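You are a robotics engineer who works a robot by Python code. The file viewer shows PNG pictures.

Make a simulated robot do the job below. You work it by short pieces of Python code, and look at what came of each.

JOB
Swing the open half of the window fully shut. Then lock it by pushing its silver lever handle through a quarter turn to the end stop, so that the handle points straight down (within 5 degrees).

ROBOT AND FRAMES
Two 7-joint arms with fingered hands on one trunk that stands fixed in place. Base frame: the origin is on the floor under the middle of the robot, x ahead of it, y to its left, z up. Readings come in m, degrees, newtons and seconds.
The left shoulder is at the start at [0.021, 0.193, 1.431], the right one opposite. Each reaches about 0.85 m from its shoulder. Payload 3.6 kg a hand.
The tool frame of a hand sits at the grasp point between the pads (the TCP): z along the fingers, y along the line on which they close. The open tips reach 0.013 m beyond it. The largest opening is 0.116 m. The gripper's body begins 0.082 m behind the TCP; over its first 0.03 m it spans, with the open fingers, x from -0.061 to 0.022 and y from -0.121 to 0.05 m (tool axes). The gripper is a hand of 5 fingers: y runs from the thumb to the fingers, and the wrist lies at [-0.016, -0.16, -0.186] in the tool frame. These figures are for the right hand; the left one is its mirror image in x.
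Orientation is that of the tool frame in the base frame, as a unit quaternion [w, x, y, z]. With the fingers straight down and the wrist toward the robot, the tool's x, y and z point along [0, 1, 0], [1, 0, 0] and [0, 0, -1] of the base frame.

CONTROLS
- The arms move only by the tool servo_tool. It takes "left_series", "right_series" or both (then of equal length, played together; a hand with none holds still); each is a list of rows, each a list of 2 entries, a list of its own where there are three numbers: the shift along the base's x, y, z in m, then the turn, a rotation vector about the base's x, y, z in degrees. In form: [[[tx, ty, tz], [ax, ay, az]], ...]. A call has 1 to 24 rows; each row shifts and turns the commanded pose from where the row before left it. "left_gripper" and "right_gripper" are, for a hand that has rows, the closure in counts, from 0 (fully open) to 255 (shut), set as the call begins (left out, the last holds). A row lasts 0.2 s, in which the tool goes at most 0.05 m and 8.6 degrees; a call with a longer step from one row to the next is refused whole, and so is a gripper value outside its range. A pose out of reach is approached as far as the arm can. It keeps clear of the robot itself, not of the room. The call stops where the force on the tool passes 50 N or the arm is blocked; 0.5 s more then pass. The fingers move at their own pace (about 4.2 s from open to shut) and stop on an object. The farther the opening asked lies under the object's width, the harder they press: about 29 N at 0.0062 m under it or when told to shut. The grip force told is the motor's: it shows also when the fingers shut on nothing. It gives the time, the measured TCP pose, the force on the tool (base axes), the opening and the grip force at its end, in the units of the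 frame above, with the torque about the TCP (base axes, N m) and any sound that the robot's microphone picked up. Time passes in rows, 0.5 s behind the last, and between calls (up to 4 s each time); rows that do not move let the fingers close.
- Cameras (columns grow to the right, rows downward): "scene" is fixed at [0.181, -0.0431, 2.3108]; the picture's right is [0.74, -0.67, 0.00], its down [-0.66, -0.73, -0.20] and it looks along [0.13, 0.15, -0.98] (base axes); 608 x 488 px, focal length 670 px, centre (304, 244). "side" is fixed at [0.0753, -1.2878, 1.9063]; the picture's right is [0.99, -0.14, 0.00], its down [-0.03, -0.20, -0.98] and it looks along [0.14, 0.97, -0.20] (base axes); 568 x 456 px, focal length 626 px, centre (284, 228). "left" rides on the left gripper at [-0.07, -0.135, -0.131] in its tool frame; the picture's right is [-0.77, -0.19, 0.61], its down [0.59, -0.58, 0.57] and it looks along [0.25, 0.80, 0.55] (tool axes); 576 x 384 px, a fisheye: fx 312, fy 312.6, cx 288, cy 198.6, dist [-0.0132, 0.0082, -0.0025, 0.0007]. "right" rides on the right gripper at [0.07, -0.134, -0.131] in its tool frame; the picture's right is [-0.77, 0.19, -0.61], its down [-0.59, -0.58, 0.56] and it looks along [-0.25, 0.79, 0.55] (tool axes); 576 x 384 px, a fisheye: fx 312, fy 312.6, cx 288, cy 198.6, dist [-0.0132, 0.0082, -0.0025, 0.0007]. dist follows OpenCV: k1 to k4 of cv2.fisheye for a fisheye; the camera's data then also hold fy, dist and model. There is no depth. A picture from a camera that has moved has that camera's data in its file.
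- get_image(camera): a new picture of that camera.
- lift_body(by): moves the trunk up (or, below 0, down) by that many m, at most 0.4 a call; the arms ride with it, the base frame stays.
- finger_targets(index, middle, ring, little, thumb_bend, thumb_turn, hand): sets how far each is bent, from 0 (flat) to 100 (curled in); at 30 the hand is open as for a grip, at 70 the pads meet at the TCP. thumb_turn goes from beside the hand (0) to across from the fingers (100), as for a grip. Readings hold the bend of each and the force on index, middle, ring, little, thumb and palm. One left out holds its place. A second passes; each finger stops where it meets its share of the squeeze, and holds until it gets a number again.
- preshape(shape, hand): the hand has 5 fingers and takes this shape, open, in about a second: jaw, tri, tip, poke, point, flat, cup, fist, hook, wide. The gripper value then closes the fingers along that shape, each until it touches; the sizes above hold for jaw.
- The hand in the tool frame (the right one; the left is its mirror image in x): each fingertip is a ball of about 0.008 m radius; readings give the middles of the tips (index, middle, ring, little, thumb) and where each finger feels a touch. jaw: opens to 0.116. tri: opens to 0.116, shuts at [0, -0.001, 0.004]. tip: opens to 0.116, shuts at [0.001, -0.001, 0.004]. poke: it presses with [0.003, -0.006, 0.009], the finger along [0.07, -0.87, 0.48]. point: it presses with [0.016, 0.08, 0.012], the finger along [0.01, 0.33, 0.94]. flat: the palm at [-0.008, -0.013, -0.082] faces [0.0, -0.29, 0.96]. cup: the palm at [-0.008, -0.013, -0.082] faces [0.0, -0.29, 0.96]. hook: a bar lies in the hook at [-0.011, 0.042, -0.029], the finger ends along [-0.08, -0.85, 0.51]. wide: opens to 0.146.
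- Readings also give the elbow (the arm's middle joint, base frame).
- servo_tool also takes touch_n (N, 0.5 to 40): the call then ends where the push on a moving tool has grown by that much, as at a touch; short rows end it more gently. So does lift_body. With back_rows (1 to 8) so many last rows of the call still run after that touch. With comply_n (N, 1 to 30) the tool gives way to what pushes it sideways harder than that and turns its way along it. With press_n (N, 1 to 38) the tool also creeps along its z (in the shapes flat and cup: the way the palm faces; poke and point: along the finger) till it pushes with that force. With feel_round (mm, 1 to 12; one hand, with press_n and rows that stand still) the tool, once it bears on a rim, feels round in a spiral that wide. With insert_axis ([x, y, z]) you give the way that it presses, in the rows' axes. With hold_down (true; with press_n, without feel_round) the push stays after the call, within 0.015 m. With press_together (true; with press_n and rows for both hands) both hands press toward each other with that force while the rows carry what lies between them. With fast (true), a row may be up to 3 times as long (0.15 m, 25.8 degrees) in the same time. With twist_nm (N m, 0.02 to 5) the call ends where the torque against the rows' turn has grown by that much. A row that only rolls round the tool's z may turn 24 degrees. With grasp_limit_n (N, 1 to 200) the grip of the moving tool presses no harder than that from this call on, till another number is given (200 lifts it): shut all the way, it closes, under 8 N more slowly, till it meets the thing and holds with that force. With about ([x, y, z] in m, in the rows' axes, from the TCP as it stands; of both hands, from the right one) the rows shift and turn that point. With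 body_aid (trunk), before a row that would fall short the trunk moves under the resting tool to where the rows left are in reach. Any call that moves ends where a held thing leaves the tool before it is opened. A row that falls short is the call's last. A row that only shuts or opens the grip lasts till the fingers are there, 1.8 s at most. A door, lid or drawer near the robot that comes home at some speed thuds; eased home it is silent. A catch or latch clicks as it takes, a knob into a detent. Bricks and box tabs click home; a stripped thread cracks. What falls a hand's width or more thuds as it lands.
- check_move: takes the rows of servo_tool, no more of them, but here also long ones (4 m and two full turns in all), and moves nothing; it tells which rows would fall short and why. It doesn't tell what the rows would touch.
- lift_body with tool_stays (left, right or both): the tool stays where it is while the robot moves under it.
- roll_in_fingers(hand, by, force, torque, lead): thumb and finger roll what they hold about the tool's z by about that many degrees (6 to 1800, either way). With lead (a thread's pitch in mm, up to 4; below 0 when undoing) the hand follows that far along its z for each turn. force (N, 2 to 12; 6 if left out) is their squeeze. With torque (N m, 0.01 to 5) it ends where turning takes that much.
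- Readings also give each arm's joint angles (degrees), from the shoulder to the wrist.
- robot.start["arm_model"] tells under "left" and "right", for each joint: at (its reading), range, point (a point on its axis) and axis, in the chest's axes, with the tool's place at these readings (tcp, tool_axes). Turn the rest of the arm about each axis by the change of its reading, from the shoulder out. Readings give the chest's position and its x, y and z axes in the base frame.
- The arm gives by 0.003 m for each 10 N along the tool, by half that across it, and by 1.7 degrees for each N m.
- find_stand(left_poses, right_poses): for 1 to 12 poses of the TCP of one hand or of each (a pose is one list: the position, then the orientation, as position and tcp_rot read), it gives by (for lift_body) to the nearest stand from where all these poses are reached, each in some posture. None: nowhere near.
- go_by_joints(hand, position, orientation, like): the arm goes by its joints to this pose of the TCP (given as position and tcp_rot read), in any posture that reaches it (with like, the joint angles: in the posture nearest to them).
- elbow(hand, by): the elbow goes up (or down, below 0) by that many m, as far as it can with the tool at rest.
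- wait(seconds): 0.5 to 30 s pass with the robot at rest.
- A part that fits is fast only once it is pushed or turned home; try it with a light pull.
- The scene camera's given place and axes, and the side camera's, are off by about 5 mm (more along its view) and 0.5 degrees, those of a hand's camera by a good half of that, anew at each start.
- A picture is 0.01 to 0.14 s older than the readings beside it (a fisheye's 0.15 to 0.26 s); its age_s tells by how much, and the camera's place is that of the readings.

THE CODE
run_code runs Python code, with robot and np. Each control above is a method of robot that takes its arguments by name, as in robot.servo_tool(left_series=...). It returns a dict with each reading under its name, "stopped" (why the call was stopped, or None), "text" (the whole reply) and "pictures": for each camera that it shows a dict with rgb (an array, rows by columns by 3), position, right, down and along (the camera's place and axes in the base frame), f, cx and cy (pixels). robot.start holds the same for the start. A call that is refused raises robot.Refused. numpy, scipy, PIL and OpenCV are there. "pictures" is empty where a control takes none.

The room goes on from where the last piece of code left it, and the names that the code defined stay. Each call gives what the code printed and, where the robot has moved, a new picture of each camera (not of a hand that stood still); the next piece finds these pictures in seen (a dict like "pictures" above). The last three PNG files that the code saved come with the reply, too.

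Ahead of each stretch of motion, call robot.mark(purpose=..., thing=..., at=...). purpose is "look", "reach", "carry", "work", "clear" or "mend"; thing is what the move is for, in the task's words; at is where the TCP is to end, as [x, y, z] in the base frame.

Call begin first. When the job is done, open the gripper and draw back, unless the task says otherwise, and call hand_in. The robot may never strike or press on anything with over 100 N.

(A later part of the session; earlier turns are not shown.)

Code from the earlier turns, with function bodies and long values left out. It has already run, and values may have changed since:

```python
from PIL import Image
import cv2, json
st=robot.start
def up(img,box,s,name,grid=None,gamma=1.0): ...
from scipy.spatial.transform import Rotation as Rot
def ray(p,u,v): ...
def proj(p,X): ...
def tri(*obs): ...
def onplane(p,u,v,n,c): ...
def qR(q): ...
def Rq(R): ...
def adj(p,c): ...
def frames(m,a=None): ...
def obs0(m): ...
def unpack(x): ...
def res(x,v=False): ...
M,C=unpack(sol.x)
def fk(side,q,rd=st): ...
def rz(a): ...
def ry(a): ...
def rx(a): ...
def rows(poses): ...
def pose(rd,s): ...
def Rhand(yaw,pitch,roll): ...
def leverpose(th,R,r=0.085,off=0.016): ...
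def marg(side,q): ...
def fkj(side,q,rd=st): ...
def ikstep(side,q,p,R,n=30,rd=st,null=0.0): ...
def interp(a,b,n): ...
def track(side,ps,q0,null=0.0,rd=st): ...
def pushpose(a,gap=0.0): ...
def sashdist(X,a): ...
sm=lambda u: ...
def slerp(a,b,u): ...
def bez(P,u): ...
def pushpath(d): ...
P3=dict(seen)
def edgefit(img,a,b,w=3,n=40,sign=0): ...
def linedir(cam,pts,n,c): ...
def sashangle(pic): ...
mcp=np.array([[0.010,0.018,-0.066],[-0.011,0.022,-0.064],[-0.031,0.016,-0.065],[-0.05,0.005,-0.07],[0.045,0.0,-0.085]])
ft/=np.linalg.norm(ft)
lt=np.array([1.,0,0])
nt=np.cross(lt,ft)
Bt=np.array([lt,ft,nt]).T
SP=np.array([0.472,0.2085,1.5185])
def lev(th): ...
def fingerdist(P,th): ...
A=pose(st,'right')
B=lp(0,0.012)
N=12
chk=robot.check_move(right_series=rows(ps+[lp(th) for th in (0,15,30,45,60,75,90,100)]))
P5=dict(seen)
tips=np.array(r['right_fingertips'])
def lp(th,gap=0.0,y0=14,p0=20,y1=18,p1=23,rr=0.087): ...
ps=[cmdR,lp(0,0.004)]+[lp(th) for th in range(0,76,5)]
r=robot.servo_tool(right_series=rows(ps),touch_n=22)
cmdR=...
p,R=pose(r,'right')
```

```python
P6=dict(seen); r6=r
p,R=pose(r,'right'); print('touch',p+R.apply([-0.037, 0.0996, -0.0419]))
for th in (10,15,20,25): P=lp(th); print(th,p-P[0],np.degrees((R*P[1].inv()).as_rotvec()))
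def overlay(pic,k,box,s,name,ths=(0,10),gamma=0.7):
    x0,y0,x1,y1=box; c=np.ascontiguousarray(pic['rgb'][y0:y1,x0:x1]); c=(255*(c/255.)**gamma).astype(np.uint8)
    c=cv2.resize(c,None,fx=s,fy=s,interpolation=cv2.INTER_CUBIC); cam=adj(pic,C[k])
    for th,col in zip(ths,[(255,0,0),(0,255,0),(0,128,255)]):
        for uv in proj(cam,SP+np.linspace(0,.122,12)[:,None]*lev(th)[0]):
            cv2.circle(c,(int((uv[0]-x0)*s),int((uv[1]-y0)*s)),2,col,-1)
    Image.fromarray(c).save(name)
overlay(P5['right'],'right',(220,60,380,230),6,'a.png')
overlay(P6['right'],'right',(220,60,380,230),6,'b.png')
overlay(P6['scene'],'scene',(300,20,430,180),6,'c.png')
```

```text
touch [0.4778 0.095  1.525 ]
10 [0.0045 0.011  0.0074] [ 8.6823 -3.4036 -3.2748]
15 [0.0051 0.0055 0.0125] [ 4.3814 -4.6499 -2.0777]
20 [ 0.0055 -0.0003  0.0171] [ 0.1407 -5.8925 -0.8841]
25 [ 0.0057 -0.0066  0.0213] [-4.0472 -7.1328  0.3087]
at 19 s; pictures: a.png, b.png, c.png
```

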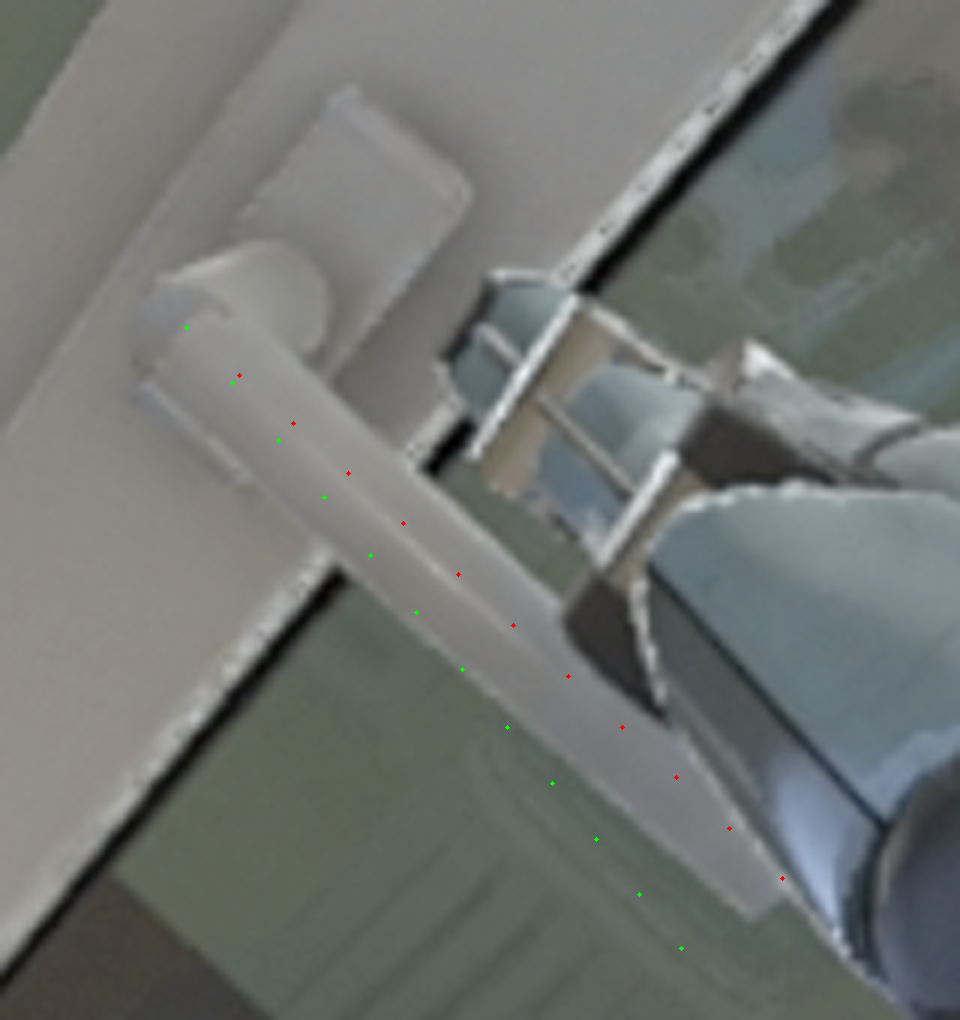

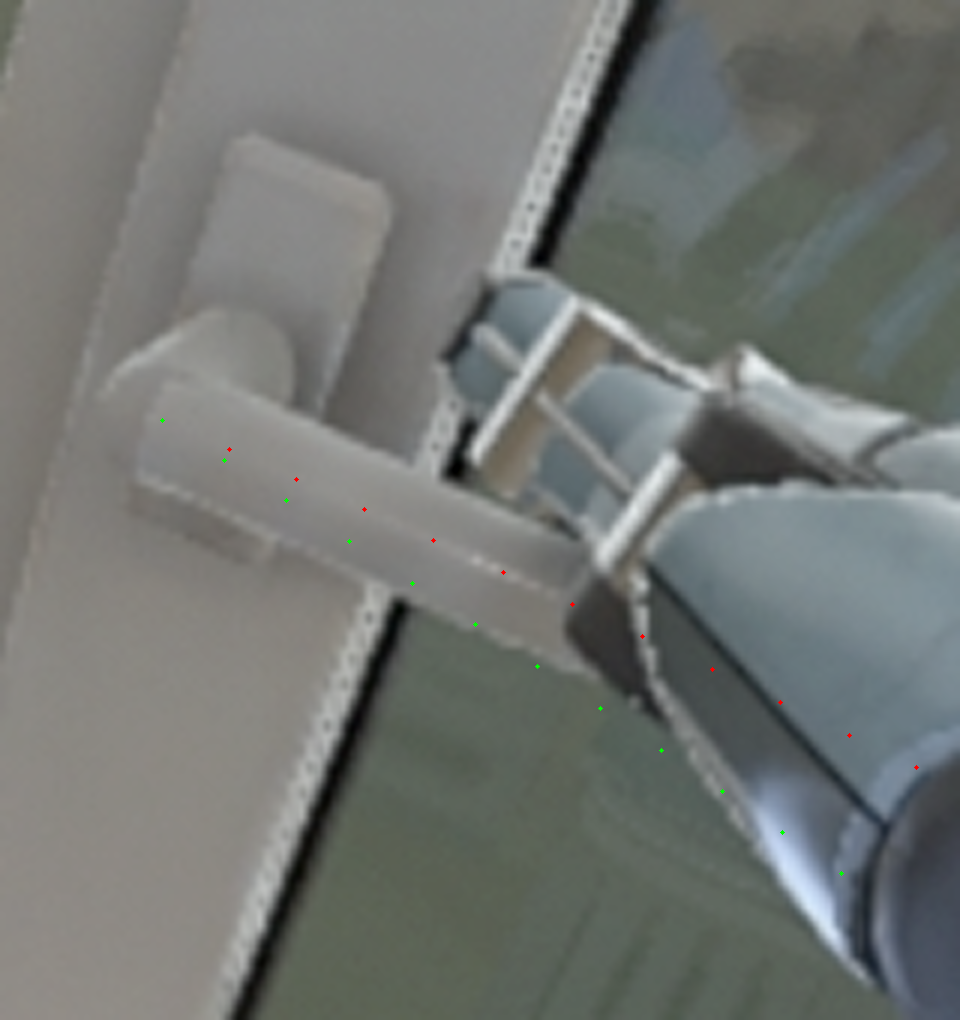

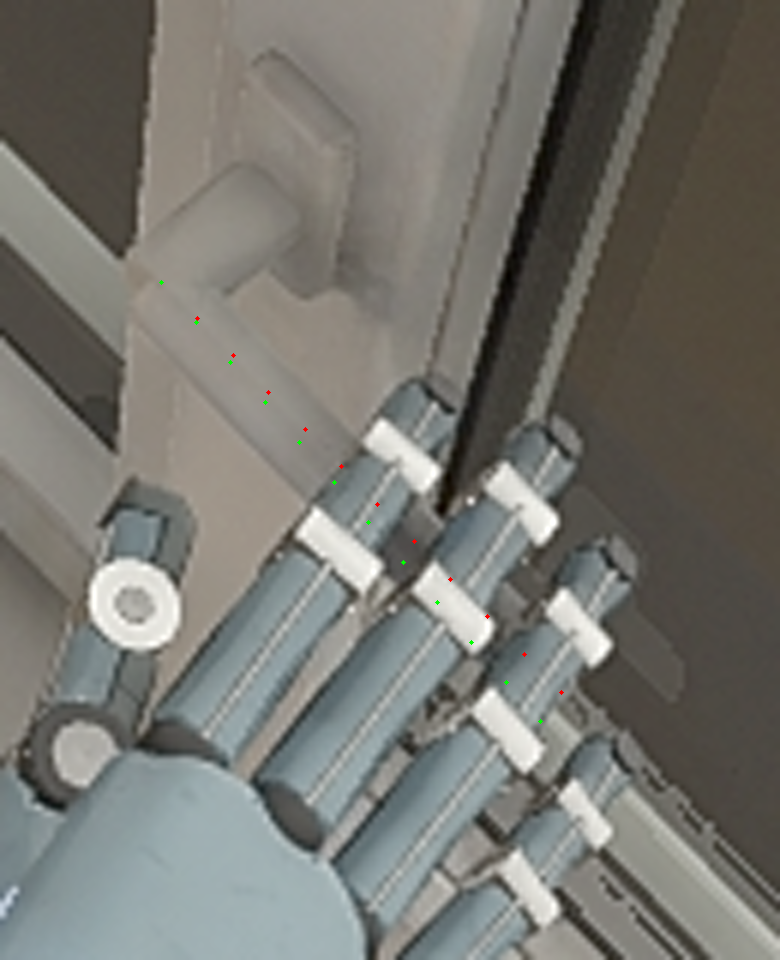

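```python
def showdir(pic,k,segs,x=0.472):
    cam=adj(pic,C[k])
    for a,b in segs:
        m,d,e=linedir(cam,edgefit(pic['rgb'],a,b,w=2.5),[1,0,0],x)
        d=d*np.sign(-d[1]-d[2]); print(k,m,round(np.degrees(np.arctan2(-d[2],-d[1])),2),round(e,5))
c2=lambda x,y:(220+x/6-.5,60+y/6-.5)
showdir(P5['right'],'right',[(c2(335,390),c2(560,600)),(c2(345,575),c2(740,910))])
showdir(P6['right'],'right',[(c2(300,405),c2(545,522)),(c2(160,488),c2(570,670))])
w=robot.wait(seconds=0.5); print(w['text'])
g=robot.get_image(camera='scene'); sashangle(g['pictures']['scene'])
g=robot.get_image(camera='right'); showdir(g['pictures']['right'],'right',[(c2(300,405),c2(545,522)),(c2(160,488),c2(570,670))])
P,Rm,pts,J=fkj('right',w['right_joint angles'],w); print(P,'joint torques',J.T@np.r_[w['right_wrist_force'],w['right_moment']])
for th in (5,10,15,20):
    q,_=ikstep('right',w['right_joint angles'],*lp(th),rd=w); print(th,(np.array(w['right_joint angles'])-q).round(1))
```

```text
right [0.472  0.1616 1.5266] -0.26 0.00011
right [0.472  0.1254 1.5073] -2.42 0.00011
right [0.472  0.17   1.5279] 0.65 0.00011
right [0.472  0.1719 1.5077] -0.54 0.00023
time_s: 19.4
left_position: [0.4968, 0.1876, 1.7402]
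left_tcp_rot: [0.18, 0.78, 0.583, 0.137]
left_wrist_force: [-8.3, -0.7, -2.4]
left_mean force: [-8.64, -0.38, -1.88]
left_moment: [-0.03, -0.22, 0.06]
left_finger_gap: 0.1082
left_grasp_force: 0.2
left_shape: fist
left_bend: [100.0, 100.0, 100.0, 100.0, 100.0, 80.0]
left_finger forces: [0.0, 8.2, 0.0, 0.1, 0.0, 0.0]
left_fingertips: [[-0.0019, -0.0191, -0.0604], [0.0099, -0.0263, -0.054], [0.0259, -0.0311, -0.0605], [0.037, -0.0319, -0.0662], [-0.0251, 0.0146, -0.0224]]
left_touch: [-, [0.0136, 0.0256, -0.0219], -, -, -]
left_joint angles: [-10.7, 140.2, 51.1, 81.5, 122.4, -47.0, 18.0]
left_elbow: [0.0716, 0.3792, 1.6787]
right_position: [0.375, 0.1322, 1.4918]
right_tcp_rot: [-0.109, 0.65, 0.739, 0.138]
right_wrist_force: [3.2, -1.0, 9.9]
right_mean force: [3.39, -0.61, 10.3]
right_moment: [-0.36, -0.96, 0.09]
right_finger_gap: 0.1082
right_grasp_force: 0.0
right_shape: flat
right_bend: [0.0, 0.0, 0.0, 0.0, 73.0, 0.0]
right_finger forces: [0.0, 0.1, 11.0, 0.1, 0.0, 0.1]
right_fingertips: [[0.0125, 0.1143, -0.0355], [-0.012, 0.1281, -0.0313], [-0.0352, 0.1171, -0.0344], [-0.0612, 0.0857, -0.0466], [0.0407, 0.0513, -0.0623]]
right_touch: [-, -, [-0.0367, 0.101, -0.0426], -, -]
right_joint angles: [125.5, 45.8, -70.1, 122.8, -102.4, 79.2, -65.1]
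right_elbow: [0.2683, -0.2516, 1.663]
trunk travel left (down, up): [-0.623, 0.139]
chest position: [-0.0007, 0.0008, 1.4302]
chest axes: [[1.0, -0.0001, -0.0036], [0.0001, 1.0, 0.0001], [0.0036, -0.0001, 1.0]]
sill [0.3913 0.2202 1.0866] -0.28 0.00119
frame foot [0.5345 0.4102 1.0866] -0.0 0.00011
sash bottom [0.5126 0.1346 1.1184] 0.12 0.00326
gasket [0.5503 0.0904 1.18  ] -0.61 0.00107
fixed pane [0.5582 0.4173 1.15  ] -0.04 8e-05
right [0.472  0.1692 1.527 ] 0.67 9e-05
right [0.472  0.1713 1.5068] -0.57 0.00021
[0.3738 0.1322 1.4919] joint torques [ 3.7657  3.6026  2.5044 -2.8882 -3.0098  0.7758 -0.4094]
5 [-2.4  1.1  0.7  6.  -8.9 -2.9 17.1]
10 [-0.9  0.6  0.4  4.4 -7.5 -1.2 12.1]
15 [ 0.7  0.2 -0.1  2.8 -5.8  0.3  7.2]
20 [ 2.3  0.1 -0.4  1.4 -4.   1.8  2.2]
at 19 s; pictures: scene, side
```

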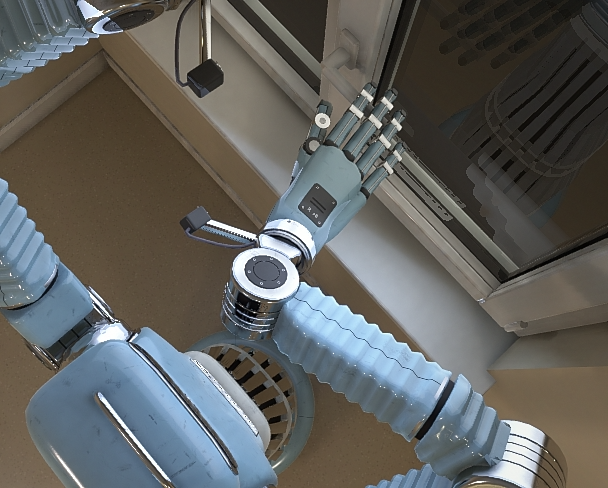

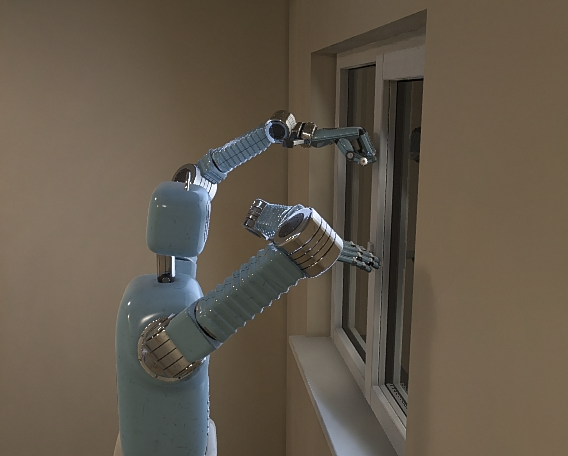

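```python
def avg(cam,n=6):
    ps_=[robot.get_image(camera=cam)['pictures'][cam] for i in range(n)]
    q=dict(ps_[-1]); q['rgb']=np.mean([p['rgb'] for p in ps_],0).round().astype(np.uint8); return q
S7=avg('scene'); R7=avg('right'); L7=avg('left'); D7=avg('side')
def shift(a,b,box):
    x0,y0,x1,y1=box; A_=a.astype(np.float32).mean(2)[y0:y1,x0:x1]; B_=b.astype(np.float32).mean(2)[y0:y1,x0:x1]
    W=np.eye(2,3,dtype=np.float32); cc,W=cv2.findTransformECC(A_,B_,W,cv2.MOTION_TRANSLATION,(3,100,1e-6),None,1); return W[:,2].round(2),round(cc,3)
for nm,pp in[('P5',P5['scene']),('P6',P6['scene']),('now',S7)]: print(nm,shift(P3['scene']['rgb'],pp['rgb'],(330,15,400,58)))
def rails(pic,segs):
    Sc=adj(pic,C['scene']); im=pic['rgb']
    for nm,a,b,z in segs:
        m,d,e=linedir(Sc,edgefit(im,a,b),[0,0,1],z); d=d*np.sign(d[1]); print(nm,m,round(np.degrees(np.arctan2(-d[0],d[1])),2),round(e,5))
segs=[('frame foot',(228,31),(295,102),M['zs']),('sash bottom',(378,200),(500,334),M['zb']),('gasket',(404,184),(498,284),M['zb']+M['wg'])]
rails(P5['scene'],segs); rails(S7,segs)
up(S7['rgb'],(350,170,608,410),4,'a.png',20,0.7)
up(L7['rgb'],(0,0,200,170),6,'b.png',20,0.7)
up(R7['rgb'],(100,200,330,384),5,'c.png',20,0.6)
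```

```text
P5 (array([ 0.02, -0.09], dtype=float32), 0.988)
P6 (array([ 0.02, -0.08], dtype=float32), 0.988)
now (array([ 0.02, -0.07], dtype=float32), 0.988)
frame foot [0.5346 0.4358 1.0866] -0.04 0.0001
sash bottom [ 0.5125 -0.0676  1.1184] -1.21 0.00156
gasket [ 0.5497 -0.0526  1.18  ] -0.03 7e-05
frame foot [0.5346 0.4342 1.0866] -0.01 0.00011
sash bottom [ 0.5108 -0.0802  1.1184] -1.88 0.00381
gasket [ 0.5497 -0.0526  1.18  ] -0.02 7e-05
at 19 s; pictures: a.png, b.png, c.png
```

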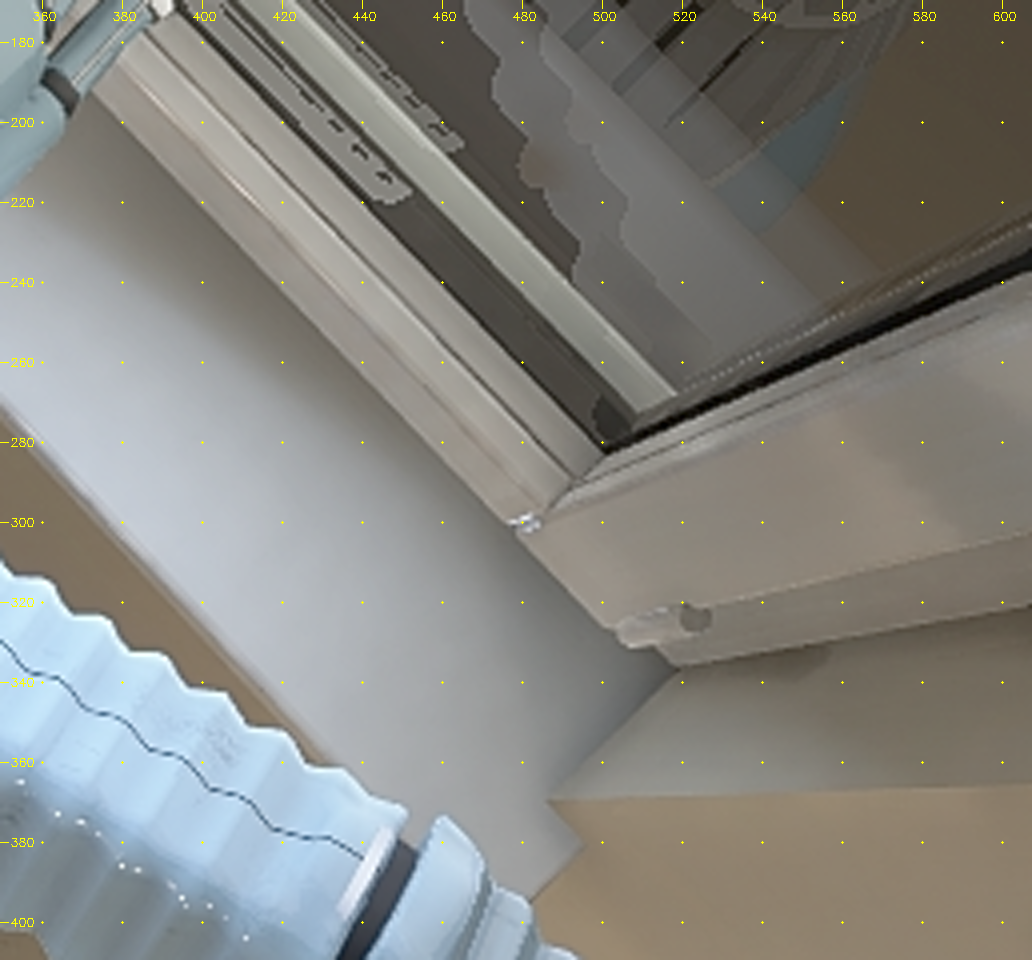

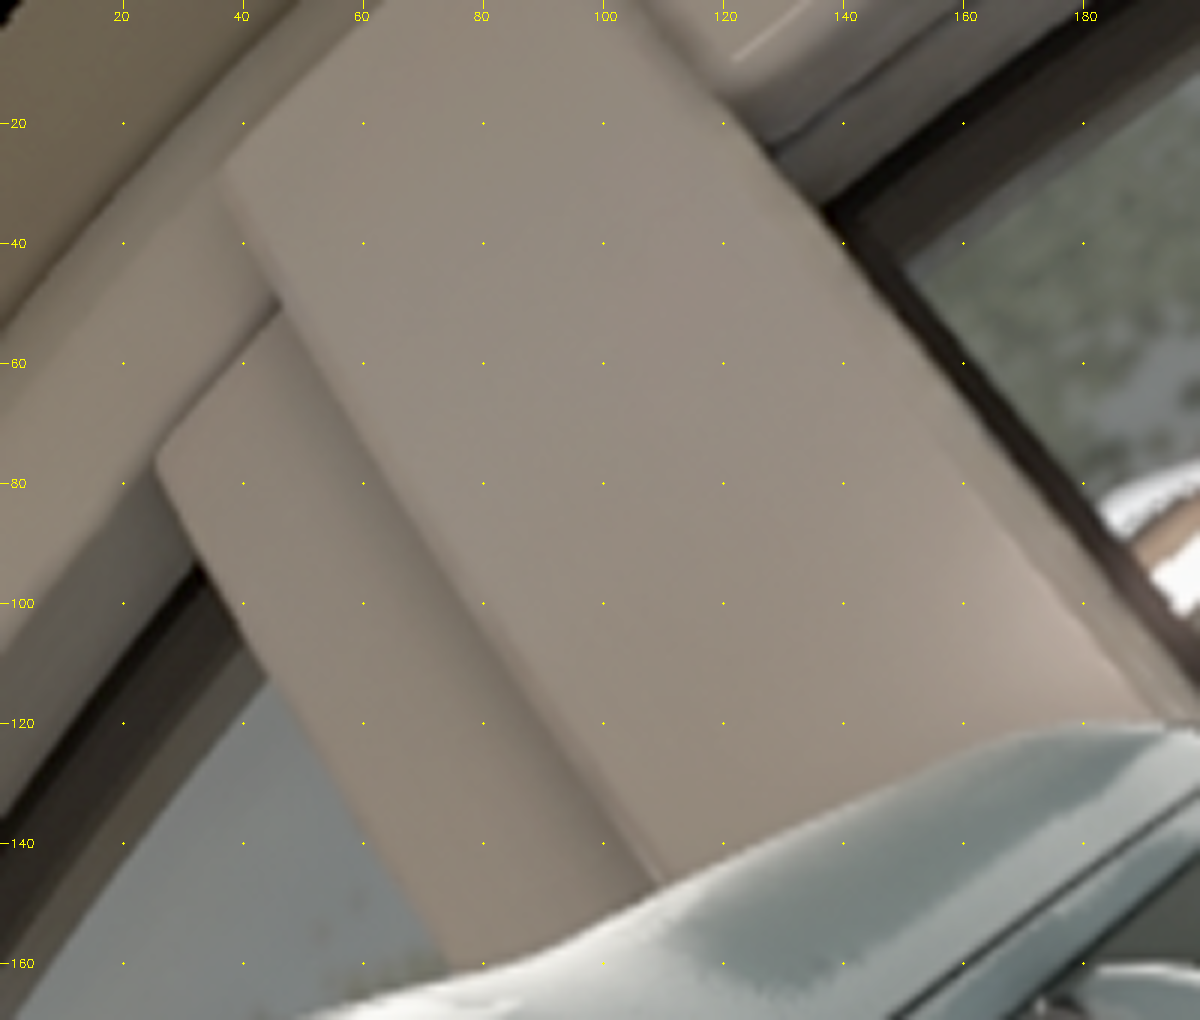

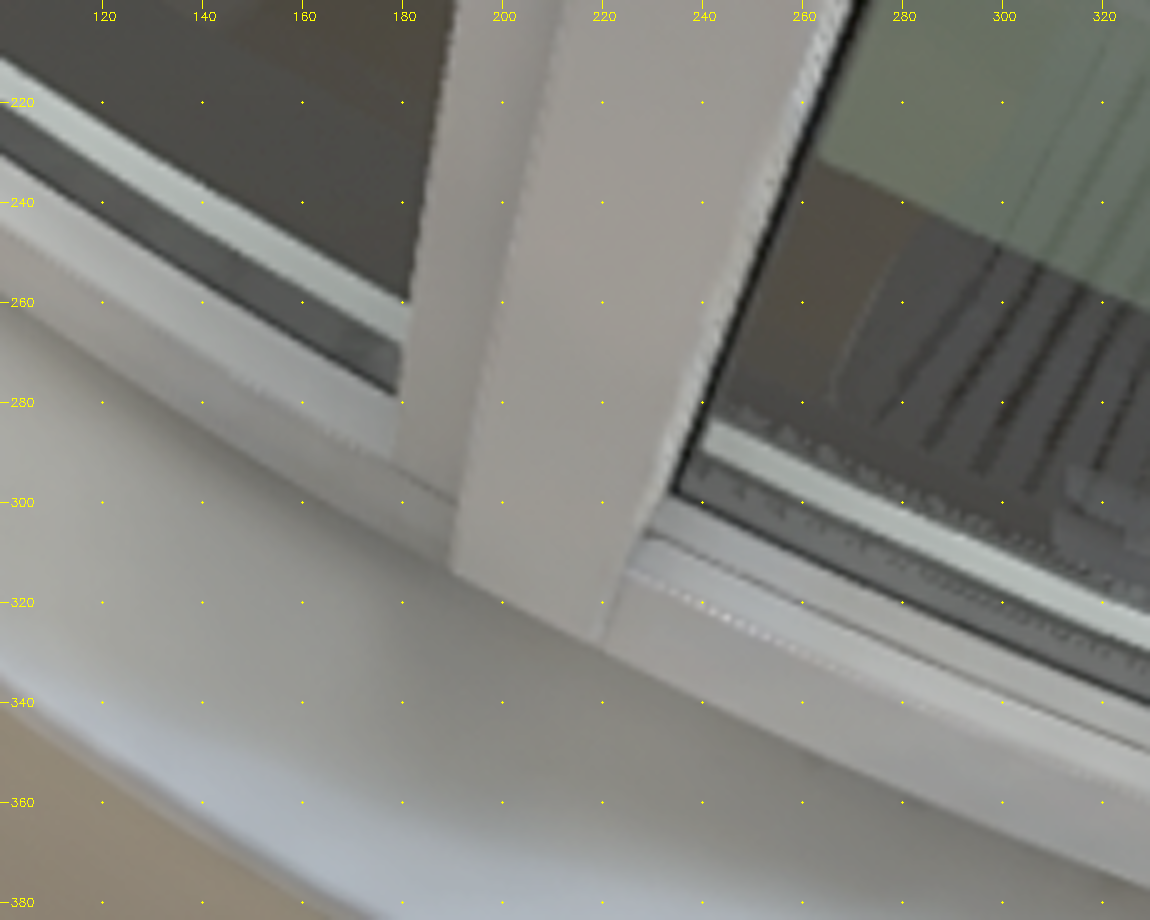

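```python
robot.mark(purpose="work",thing="silver lever handle",at=lp(90)[0].tolist())
pa,Ra=pose(w,'right')
r=robot.servo_tool(right_series=[[[0,0.0006,-0.004],[0,0,0]]]*6,touch_n=20); print(r['text'])
p,R=pose(r,'right'); print(p-pa,np.degrees((R*Ra.inv()).as_rotvec()),p+R.apply(r['right_fingertips']))
```

```text
time_s: 21.1
left_position: [0.4963, 0.1874, 1.7405]
left_tcp_rot: [0.18, 0.78, 0.583, 0.136]
left_wrist_force: [-3.9, 0.8, -0.4]
left_moment: [-0.02, -0.13, 0.06]
left_finger_gap: 0.1082
left_grasp_force: 0.1
left_shape: fist
left_bend: [100.0, 100.0, 100.0, 100.0, 100.0, 80.0]
left_finger forces: [0.0, 5.0, 0.1, 0.1, 0.1, 0.0]
left_fingertips: [[-0.0019, -0.0191, -0.0604], [0.0104, -0.0258, -0.0538], [0.0259, -0.0311, -0.0605], [0.037, -0.0319, -0.0662], [-0.0251, 0.0146, -0.0224]]
left_touch: [-, [0.0138, 0.0266, -0.0212], -, -, -]
left_joint angles: [-10.9, 140.3, 51.2, 81.2, 122.6, -47.0, 17.8]
left_elbow: [0.0734, 0.3755, 1.6793]
right_position: [0.3755, 0.1332, 1.4788]
right_tcp_rot: [-0.084, 0.651, 0.739, 0.155]
right_wrist_force: [0.7, -3.6, 24.6]
right_moment: [-0.81, -2.5, -0.31]
right_finger_gap: 0.1082
right_grasp_force: 0.1
right_shape: flat
right_bend: [0.0, 0.0, 0.0, 0.0, 73.0, 0.0]
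right_finger forces: [0.1, 0.8, 24.3, 0.0, 0.0, 0.0]
right_fingertips: [[0.0125, 0.1143, -0.0355], [-0.0117, 0.1289, -0.0317], [-0.0349, 0.119, -0.0398], [-0.0612, 0.0857, -0.0466], [0.0407, 0.0513, -0.0623]]
right_touch: [-, [-0.0132, 0.1035, -0.04], [-0.0355, 0.0974, -0.049], -, -]
right_joint angles: [125.4, 43.9, -72.2, 125.9, -108.0, 80.8, -60.4]
right_elbow: [0.2719, -0.2442, 1.6657]
right joints allow a turn about the tool's z of: [90.0, -50.0]
trunk travel left (down, up): [-0.623, 0.139]
chest position: [-0.0016, -0.0009, 1.4305]
chest axes: [[1.0, -0.0002, -0.0027], [0.0002, 1.0, 0.0006], [0.0027, -0.0006, 1.0]]
[ 0.0005  0.001  -0.013 ] [-0.4349 -3.3671 -0.6923] [[0.4838 0.1449 1.5298]
 [0.5019 0.1251 1.5201]
 [0.4947 0.0996 1.519 ]
 [0.465  0.0692 1.5128]
 [0.4156 0.1556 1.5566]]
at 21 s; pictures: scene, right, side
```

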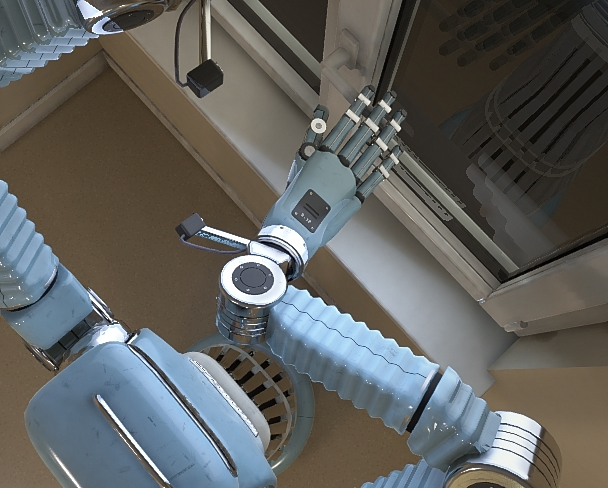

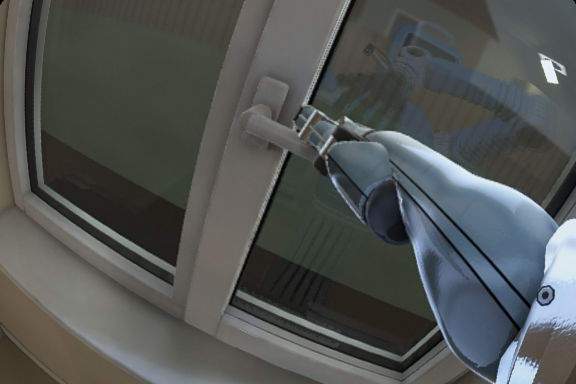

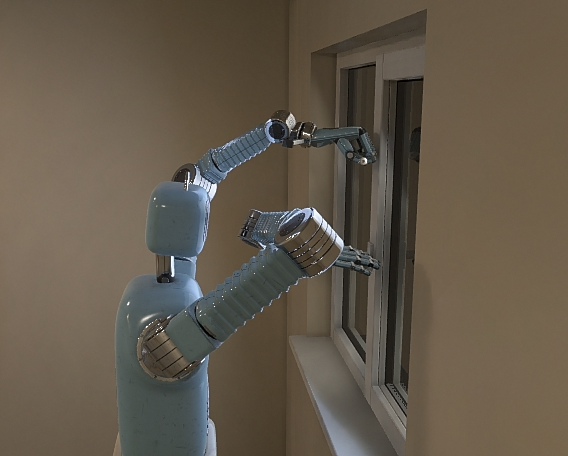

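```python
P8=dict(seen); r8=r
S8=avg('scene'); R8=avg('right')
def leverang(pic,k,th0,r0=0.022,r1=0.052,half=(0.0075,0.0075),x=0.472):
    cam=adj(pic,C[k]); u,tn=lev(th0); out=[]
    for sg,h in zip((-1,1),half):
        pts=[]
        for rr in (r0,r1):
            X=SP+rr*u; v=X-cam['position']; n=np.cross(u,v); n/=np.linalg.norm(n); n*=np.sign(n@tn)
            pts.append(proj(cam,X+sg*h*n)[0]-.5)
        m,d,e=linedir(cam,edgefit(pic['rgb'],pts[0],pts[1],w=3),[1,0,0],x); d=d*np.sign(d@u)
        out.append((m.round(4).tolist(),round(float(np.degrees(np.arctan2(-d[2],-d[1]))),2),round(float(e),5)))
    return out
for nm,pp in[('0N',P5['right']),('11N',R7),('25N',R8)]: print(nm,leverang(pp,'right',0))
for nm,pp in[('0N',P5['scene']),('11N',S7),('25N',S8)]: print(nm,'sash',shift(P3['scene']['rgb'],pp['rgb'],(330,15,400,58)),'lever',shift(P3['scene']['rgb'],pp['rgb'],(330,74,348,96)))
overlay(R8,'right',(220,60,380,230),6,'a.png',ths=(0,5))
im=np.concatenate([cv2.resize(np.ascontiguousarray(p['rgb'][20:120,310:375]),None,fx=6,fy=6,interpolation=cv2.INTER_CUBIC) for p in (P3['scene'],S7,S8)],1)
Image.fromarray(np.clip((im.astype(float)-50)*2.2,0,255).astype(np.uint8)).save('b.png')
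L8=avg('left'); up(L8['rgb'],(0,0,576,384),2,'c.png',50,0.7)
```

```text
0N [([0.472, 0.1711, 1.5267], -0.48, 0.00014), ([0.472, 0.1719, 1.5077], -1.35, 0.00022)]
11N [([0.472, 0.1713, 1.527], 0.68, 0.00011), ([0.472, 0.1734, 1.5087], -0.78, 0.00045)]
25N [([0.472, 0.1731, 1.5267], 1.52, 0.00018), ([0.472, 0.1719, 1.5085], -0.85, 0.00115)]
Traceback (most recent call last):
  File "code24", line 15, in <module>
    for nm,pp in[('0N',P5['scene']),('11N',S7),('25N',S8)]: print(nm,'sash',shift(P3['scene']['rgb'],pp['rgb'],(330,15,400,58)),'lever',shift(P3['scene']['rgb'],pp['rgb'],(330,74,348,96)))
                                                                                                                                        ~~~~~^^^^^^^^^^^^^^^^^^^^^^^^^^^^^^^^^^^^^^^^^^^^^^
  File "code22", line 8, in shift
    W=np.eye(2,3,dtype=np.float32); cc,W=cv2.findTransformECC(A_,B_,W,cv2.MOTION_TRANSLATION,(3,100,1e-6),None,1); return W[:,2].round(2),round(cc,3)
                                         ~~~~~~~~~~~~~~~~~~~~^^^^^^^^^^^^^^^^^^^^^^^^^^^^^^^^^^^^^^^^^^^^^^^^^^^^
cv2.error: OpenCV(4.12.0) /io/opencv/modules/video/src/ecc.cpp:589: error: (-7:Iterations do not converge) The algorithm stopped before its convergence. The correlation is going to be minimized. Images may be uncorrelated or non-overlapped in function 'findTransformECC'
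at 21 s; pictures: none, as the robot has not moved
```

```python
for nm,pp in[('0N',P5['scene']),('11N',S7),('25N',S8)]: print(nm,'sash',shift(P3['scene']['rgb'],pp['rgb'],(330,15,400,58)))
overlay(R8,'right',(220,60,380,230),6,'a.png',ths=(0,5))
im=np.concatenate([cv2.resize(np.ascontiguousarray(p['rgb'][20:160,310:410]),None,fx=5,fy=5,interpolation=cv2.INTER_CUBIC) for p in (P3['scene'],S7,S8)],1)
Image.fromarray(np.clip((im.astype(float)-30)*1.9,0,255).astype(np.uint8)).save('b.png')
L8=avg('left'); up(L8['rgb'],(0,0,576,384),2,'c.png',50,0.7)
for rd in (w,r8):
    p,R=pose(rd,'right'); print(rd['right_touch'], [ (p+R.apply(t)).round(4) for t in rd['right_touch'] if t is not None and not isinstance(t,str)])
```

```text
0N sash (array([ 0.02, -0.09], dtype=float32), 0.988)
11N sash (array([ 0.02, -0.07], dtype=float32), 0.988)
25N sash (array([ 0.03, -0.08], dtype=float32), 0.989)
[None, None, [-0.0367, 0.101, -0.0426], None, None] [array([0.4791, 0.0951, 1.5256])]
[None, [-0.0132, 0.1035, -0.04], [-0.0355, 0.0974, -0.049], None, None] [array([0.4764, 0.1182, 1.5244]), array([0.4728, 0.0937, 1.5248])]
at 21 s; pictures: a.png, b.png, c.png
```

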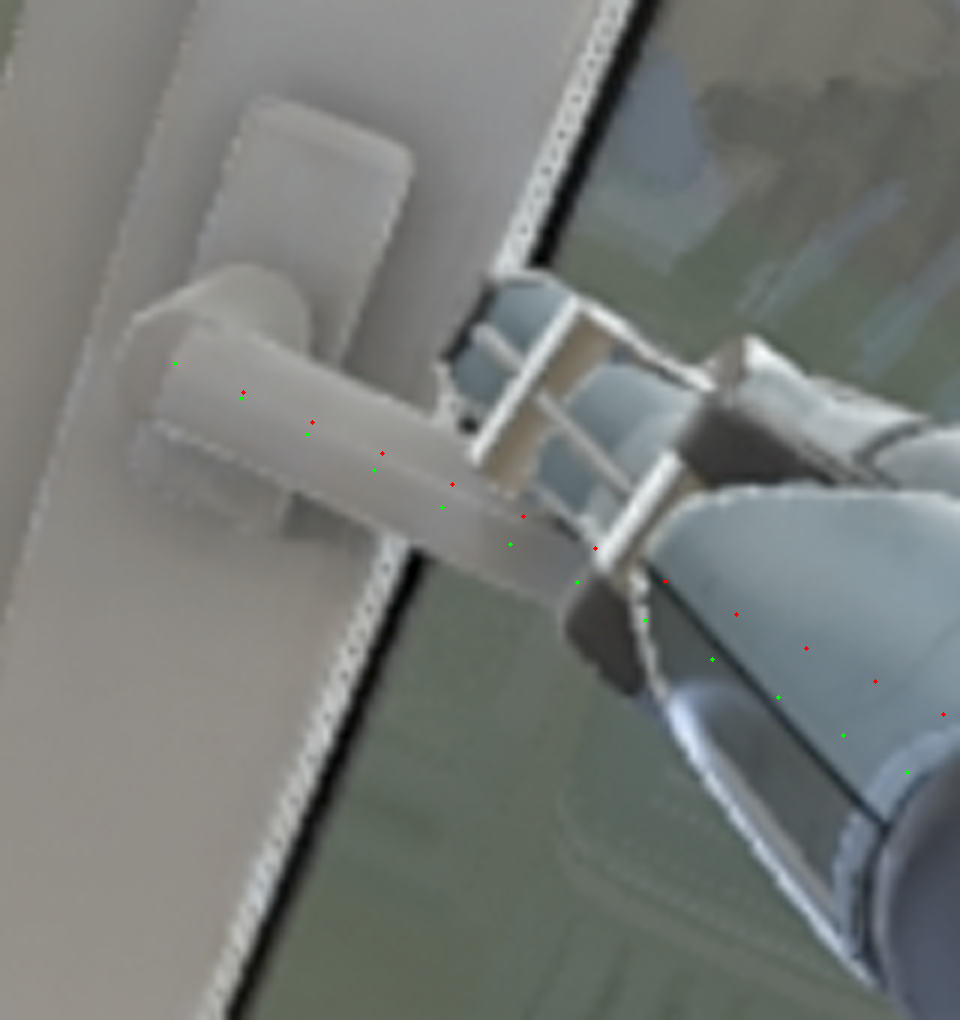

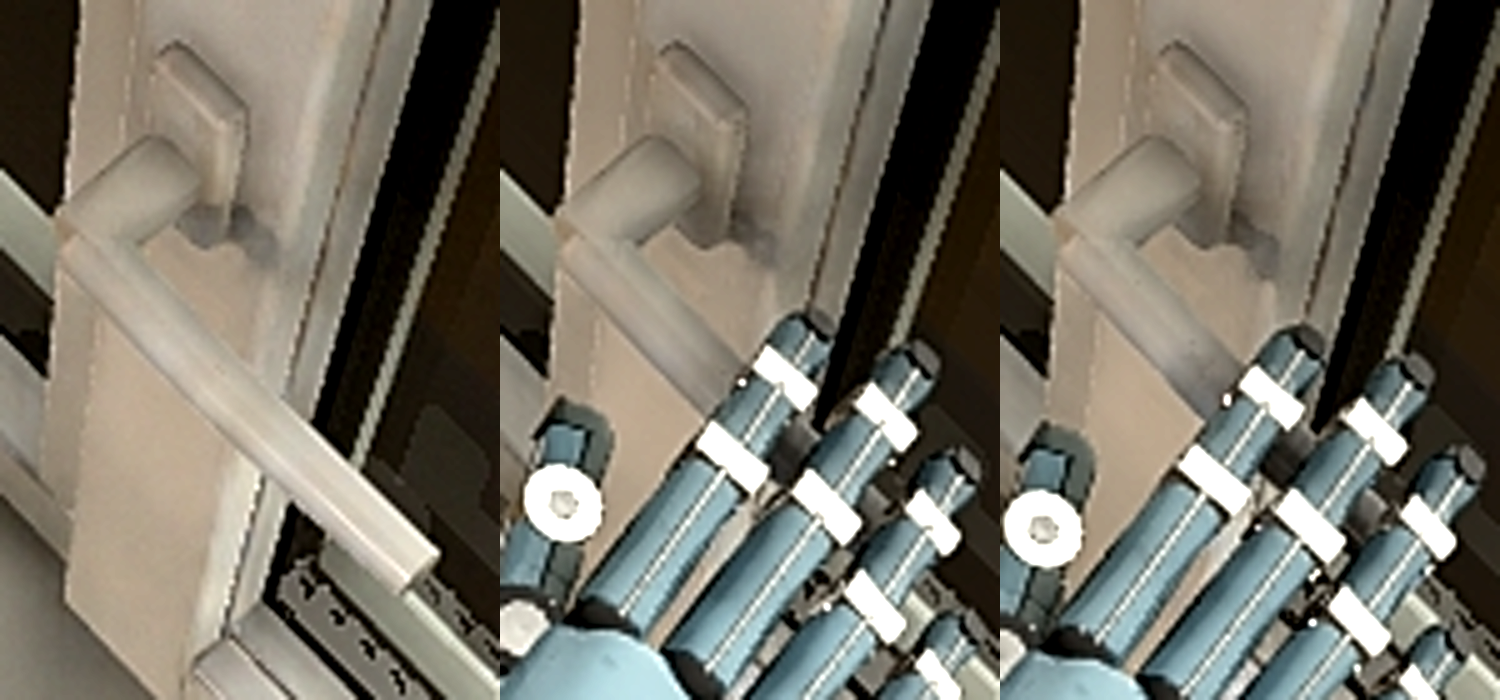

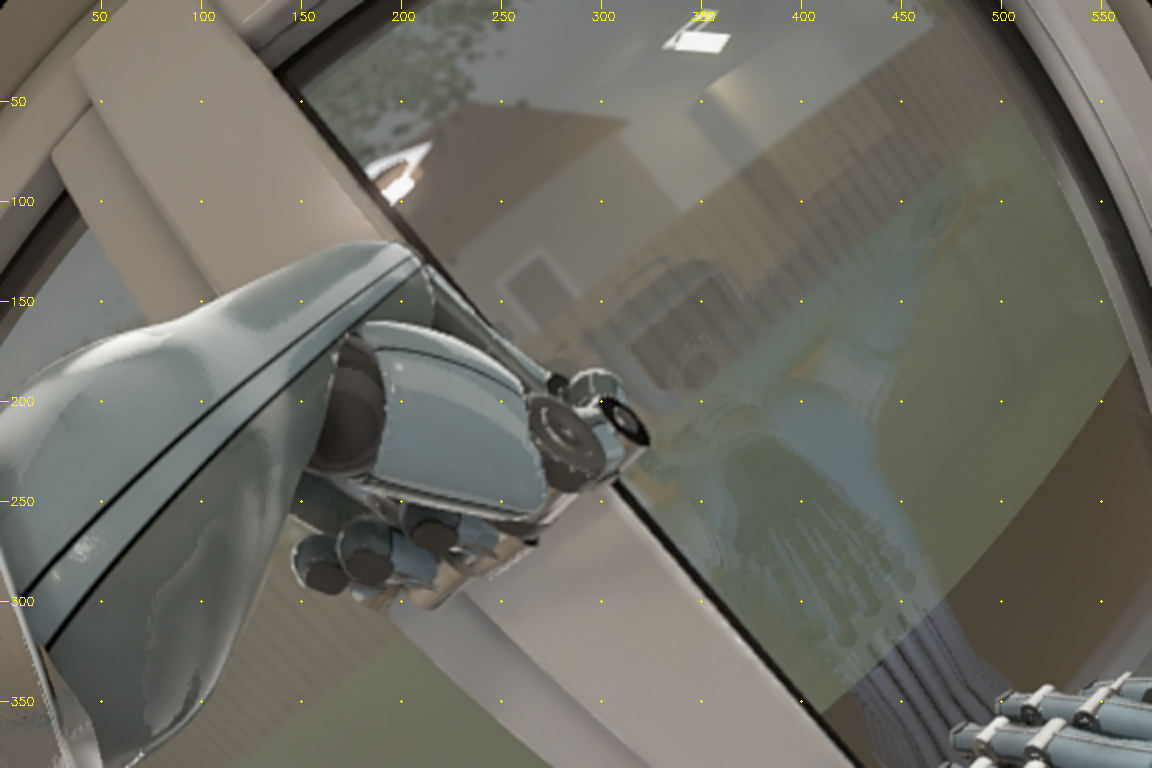

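```python
robot.mark(purpose="work",thing="open half of the window",at=[0.498,0.187,1.741])
r=robot.servo_tool(left_series=[[[0.003,0,0],[0,0,0]]]*4,right_series=[[[0,0,0],[0,0,0]]]*4); print(r['text'])
print('sash',shift(P3['scene']['rgb'],robot.get_image(camera='scene')['pictures']['scene']['rgb'],(330,15,400,58)))
def touches(rd):
    p,R=pose(rd,'right'); return [None if t is None else (p+R.apply(t)).round(4).tolist() for t in rd.get('right_touch',[])]
print(touches(r))
```

```text
time_s: 22.4
left_position: [0.4998, 0.1835, 1.744]
left_tcp_rot: [0.185, 0.779, 0.581, 0.141]
left_wrist_force: [-23.3, 1.0, -4.2]
left_moment: [-0.06, -0.63, 0.25]
left_finger_gap: 0.1082
left_grasp_force: 0.0
left_shape: fist
left_bend: [100.0, 100.0, 100.0, 100.0, 100.0, 80.0]
left_finger forces: [0.1, 22.5, 0.7, 0.1, 0.0, 0.0]
left_fingertips: [[-0.0019, -0.0191, -0.0604], [0.01, -0.0289, -0.0555], [0.0259, -0.0311, -0.0605], [0.037, -0.0319, -0.0662], [-0.0251, 0.0146, -0.0224]]
left_touch: [-, [0.0143, 0.0216, -0.0221], [0.0331, 0.0177, -0.0264], -, -]
left_joint angles: [-12.0, 141.0, 51.3, 80.4, 122.6, -45.5, 17.5]
left_elbow: [0.078, 0.375, 1.6794]
right_position: [0.3754, 0.1327, 1.4787]
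right_tcp_rot: [-0.087, 0.649, 0.741, 0.152]
right_wrist_force: [10.3, -2.8, 25.4]
right_moment: [-0.8, -2.08, 0.06]
right_finger_gap: 0.1082
right_grasp_force: 0.0
right_shape: flat
right_bend: [0.0, 0.0, 0.0, 0.0, 73.0, 0.0]
right_finger forces: [0.1, 0.1, 27.9, 0.0, 0.1, 0.0]
right_fingertips: [[0.0125, 0.1143, -0.0355], [-0.0117, 0.1275, -0.0311], [-0.0371, 0.1185, -0.0377], [-0.0612, 0.0857, -0.0466], [0.0407, 0.0513, -0.0623]]
right_touch: [-, -, [-0.0373, 0.1008, -0.0443], -, -]
right_joint angles: [124.9, 44.3, -72.1, 125.4, -107.6, 80.2, -61.6]
right_elbow: [0.2721, -0.2448, 1.6598]
left joints allow a turn about the tool's z of: [30.0, -30.0]
right joints allow a turn about the tool's z of: [90.0, -50.0]
trunk travel left (down, up): [-0.623, 0.139]
chest position: [-0.0037, -0.0009, 1.4308]
chest axes: [[1.0, 0.0008, -0.0008], [-0.0008, 1.0, 0.0005], [0.0008, -0.0005, 1.0]]
sash (array([ 0.06, -0.09], dtype=float32), 0.989)
[None, None, [0.4772, 0.0942, 1.5194], None, None]
at 22 s; pictures: scene, left, side
```

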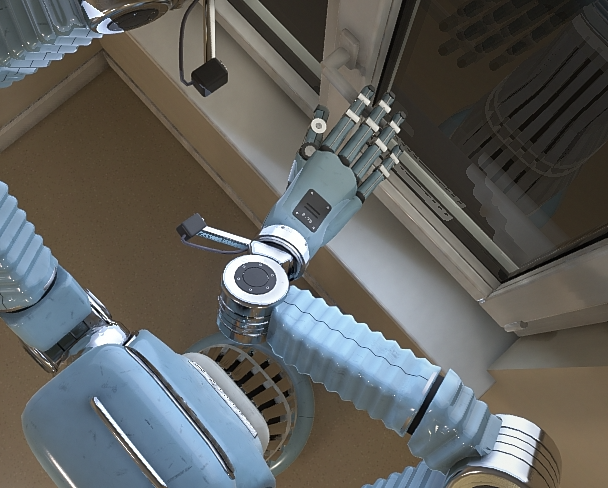

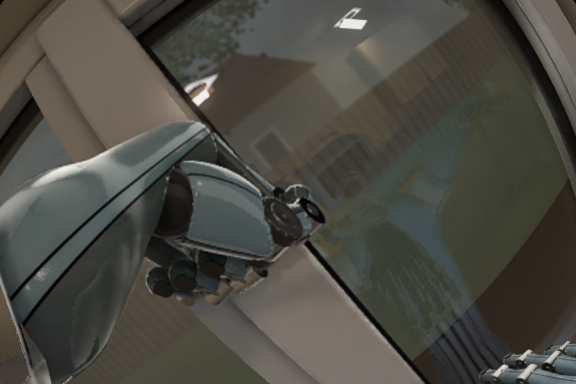

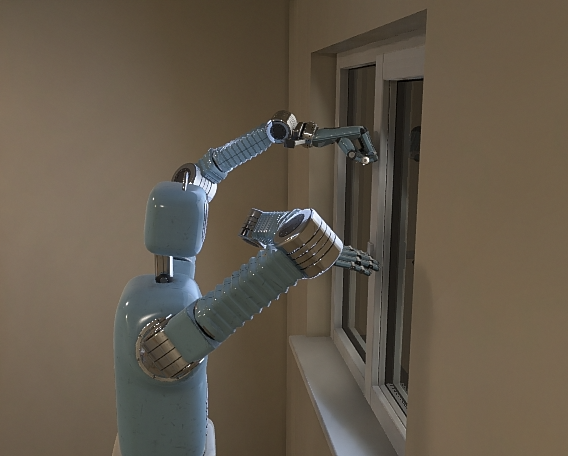

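```python
r9=r
p9,R9=pose(r,'right'); ct=np.array(r['right_touch'][2]); c9=p9+R9.apply(ct); th9=3.8
def lead(P,th,Fn):
    u,tn=lev(th); ax=np.cross(P[1].apply(ft),tn); ax/=np.linalg.norm(ax)
    return (P[0]+0.00078*Fn*tn,Rot.from_rotvec(ax*np.radians(0.24*Fn))*P[1])
def act1(d,D=36):
    th=th9+d; u,tn=lev(th); w_=d/D
    R=Rot.from_rotvec(tn*np.radians(10*w_))*rx(d-3*w_)*R9
    c=SP+rx(d).apply(c9-SP)
    return (c-R.apply(ct),R),th
ps=[]
for i,d in enumerate(np.arange(0,37,4)):
    P,th=act1(d); Pc=lead(P,th,25.5); ps.append((Pc[0]+[0.004*min(1,i/3),0,0],Pc[1]))
P,th=act1(36); f=P[1].apply(ft); print(th,P[0],'f',f,(P[0]+P[1].apply(r['right_fingertips'])))
track('right',[pose(r,'right')]+ps[::3],r['right_joint angles'],0.0,r)
chk=robot.check_move(right_series=rows(ps)); print(chk['text'])
if chk['text'].startswith('every'):
    robot.mark(purpose="work",thing="silver lever handle",at=lp(90)[0].tolist())
    r=robot.servo_tool(right_series=rows(ps),touch_n=24); print(r['text'])
    p,R=pose(r,'right'); print(p-P[0],np.degrees((R*P[1].inv()).as_rotvec()),p+R.apply(r['right_fingertips']),touches(r))
```

```text
39.8 [0.3827 0.1832 1.4499] f [ 0.971   0.1715 -0.1664] [[0.4929 0.1516 1.4866]
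 [0.5059 0.1388 1.4654]
 [0.4955 0.119  1.449 ]
 [0.4613 0.1005 1.434 ]
 [0.4282 0.1542 1.5224]]
   [0.375 0.134 1.459] [ 123.   43.  -72.  123. -103.   78.  -65.] marg 21.0 elb [ 0.27 -0.24  1.65] wr [0.22 0.04 1.63]
   [0.382 0.153 1.445] [ 118.   42.  -73.  126. -113.   76.  -50.] marg 18.0 elb [ 0.29 -0.24  1.63] wr [0.23 0.04 1.6 ]
   [0.384 0.174 1.437] [ 114.   40.  -73.  128. -123.   76.  -36.] marg 16.0 elb [ 0.3  -0.24  1.61] wr [0.23 0.04 1.57]
   [0.387 0.196 1.435] [ 110.   36.  -73.  129. -133.   77.  -24.] marg 15.0 elb [ 0.32 -0.23  1.58] wr [0.23 0.04 1.54]
every row is in reach
right fingertips at the last pose, as now bent (base frame): [[0.496, 0.172, 1.467], [0.509, 0.16, 1.444], [0.498, 0.14, 1.428], [0.465, 0.12, 1.415], [0.434, 0.17, 1.507]]
time_s: 25.6
left_position: [0.4987, 0.1836, 1.7442]
left_tcp_rot: [0.188, 0.776, 0.584, 0.143]
left_wrist_force: [-30.2, 7.1, -7.3]
left_moment: [-0.3, -0.87, 0.38]
left_finger_gap: 0.1082
left_grasp_force: 0.2
left_shape: fist
left_bend: [100.0, 100.0, 100.0, 100.0, 100.0, 80.0]
left_finger forces: [0.0, 29.9, 0.0, 0.0, 0.0, 0.0]
left_fingertips: [[-0.0019, -0.0191, -0.0604], [0.0103, -0.0273, -0.0544], [0.0266, -0.0318, -0.0603], [0.037, -0.0319, -0.0662], [-0.0251, 0.0146, -0.0224]]
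left_touch: [-, [0.0133, 0.0252, -0.022], -, -, -]
left_joint angles: [-11.5, 140.6, 50.7, 81.2, 121.9, -45.2, 18.6]
left_elbow: [0.0744, 0.376, 1.6778]
right_position: [0.3837, 0.1845, 1.4482]
right_tcp_rot: [-0.28, 0.66, 0.606, 0.344]
right_wrist_force: [5.4, -21.9, 16.7]
right_moment: [-1.04, -1.55, -1.46]
right_finger_gap: 0.1082
right_grasp_force: 0.0
right_shape: flat
right_bend: [0.0, 0.0, 0.0, 0.0, 73.0, 0.0]
right_finger forces: [0.0, 0.0, 26.5, 0.0, 0.0, 0.1]
right_fingertips: [[0.0125, 0.1143, -0.0355], [-0.0117, 0.1275, -0.0311], [-0.0353, 0.1162, -0.0353], [-0.0612, 0.0857, -0.0466], [0.0407, 0.0513, -0.0623]]
right_touch: [-, -, [-0.0362, 0.0999, -0.044], -, -]
right_joint angles: [112.4, 35.2, -74.2, 131.3, -135.9, 84.2, -19.3]
right_elbow: [0.3168, -0.2107, 1.5947]
right joints allow a turn about the tool's z of: [360.0, -20.0]
trunk travel left (down, up): [-0.623, 0.139]
chest position: [-0.0071, -0.0028, 1.4314]
chest axes: [[1.0, -0.0003, 0.001], [0.0003, 1.0, 0.0023], [-0.001, -0.0023, 1.0]]
[ 0.001   0.0013 -0.0017] [ 0.4553 -0.2238 -0.4505] [[0.4935 0.1518 1.4851]
 [0.5064 0.1391 1.4638]
 [0.494  0.1227 1.4471]
 [0.4617 0.1014 1.4319]
 [0.4286 0.1546 1.5207]] [None, None, [0.4768, 0.1171, 1.4509], None, None]
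at 26 s; pictures: scene, right, left, side
```

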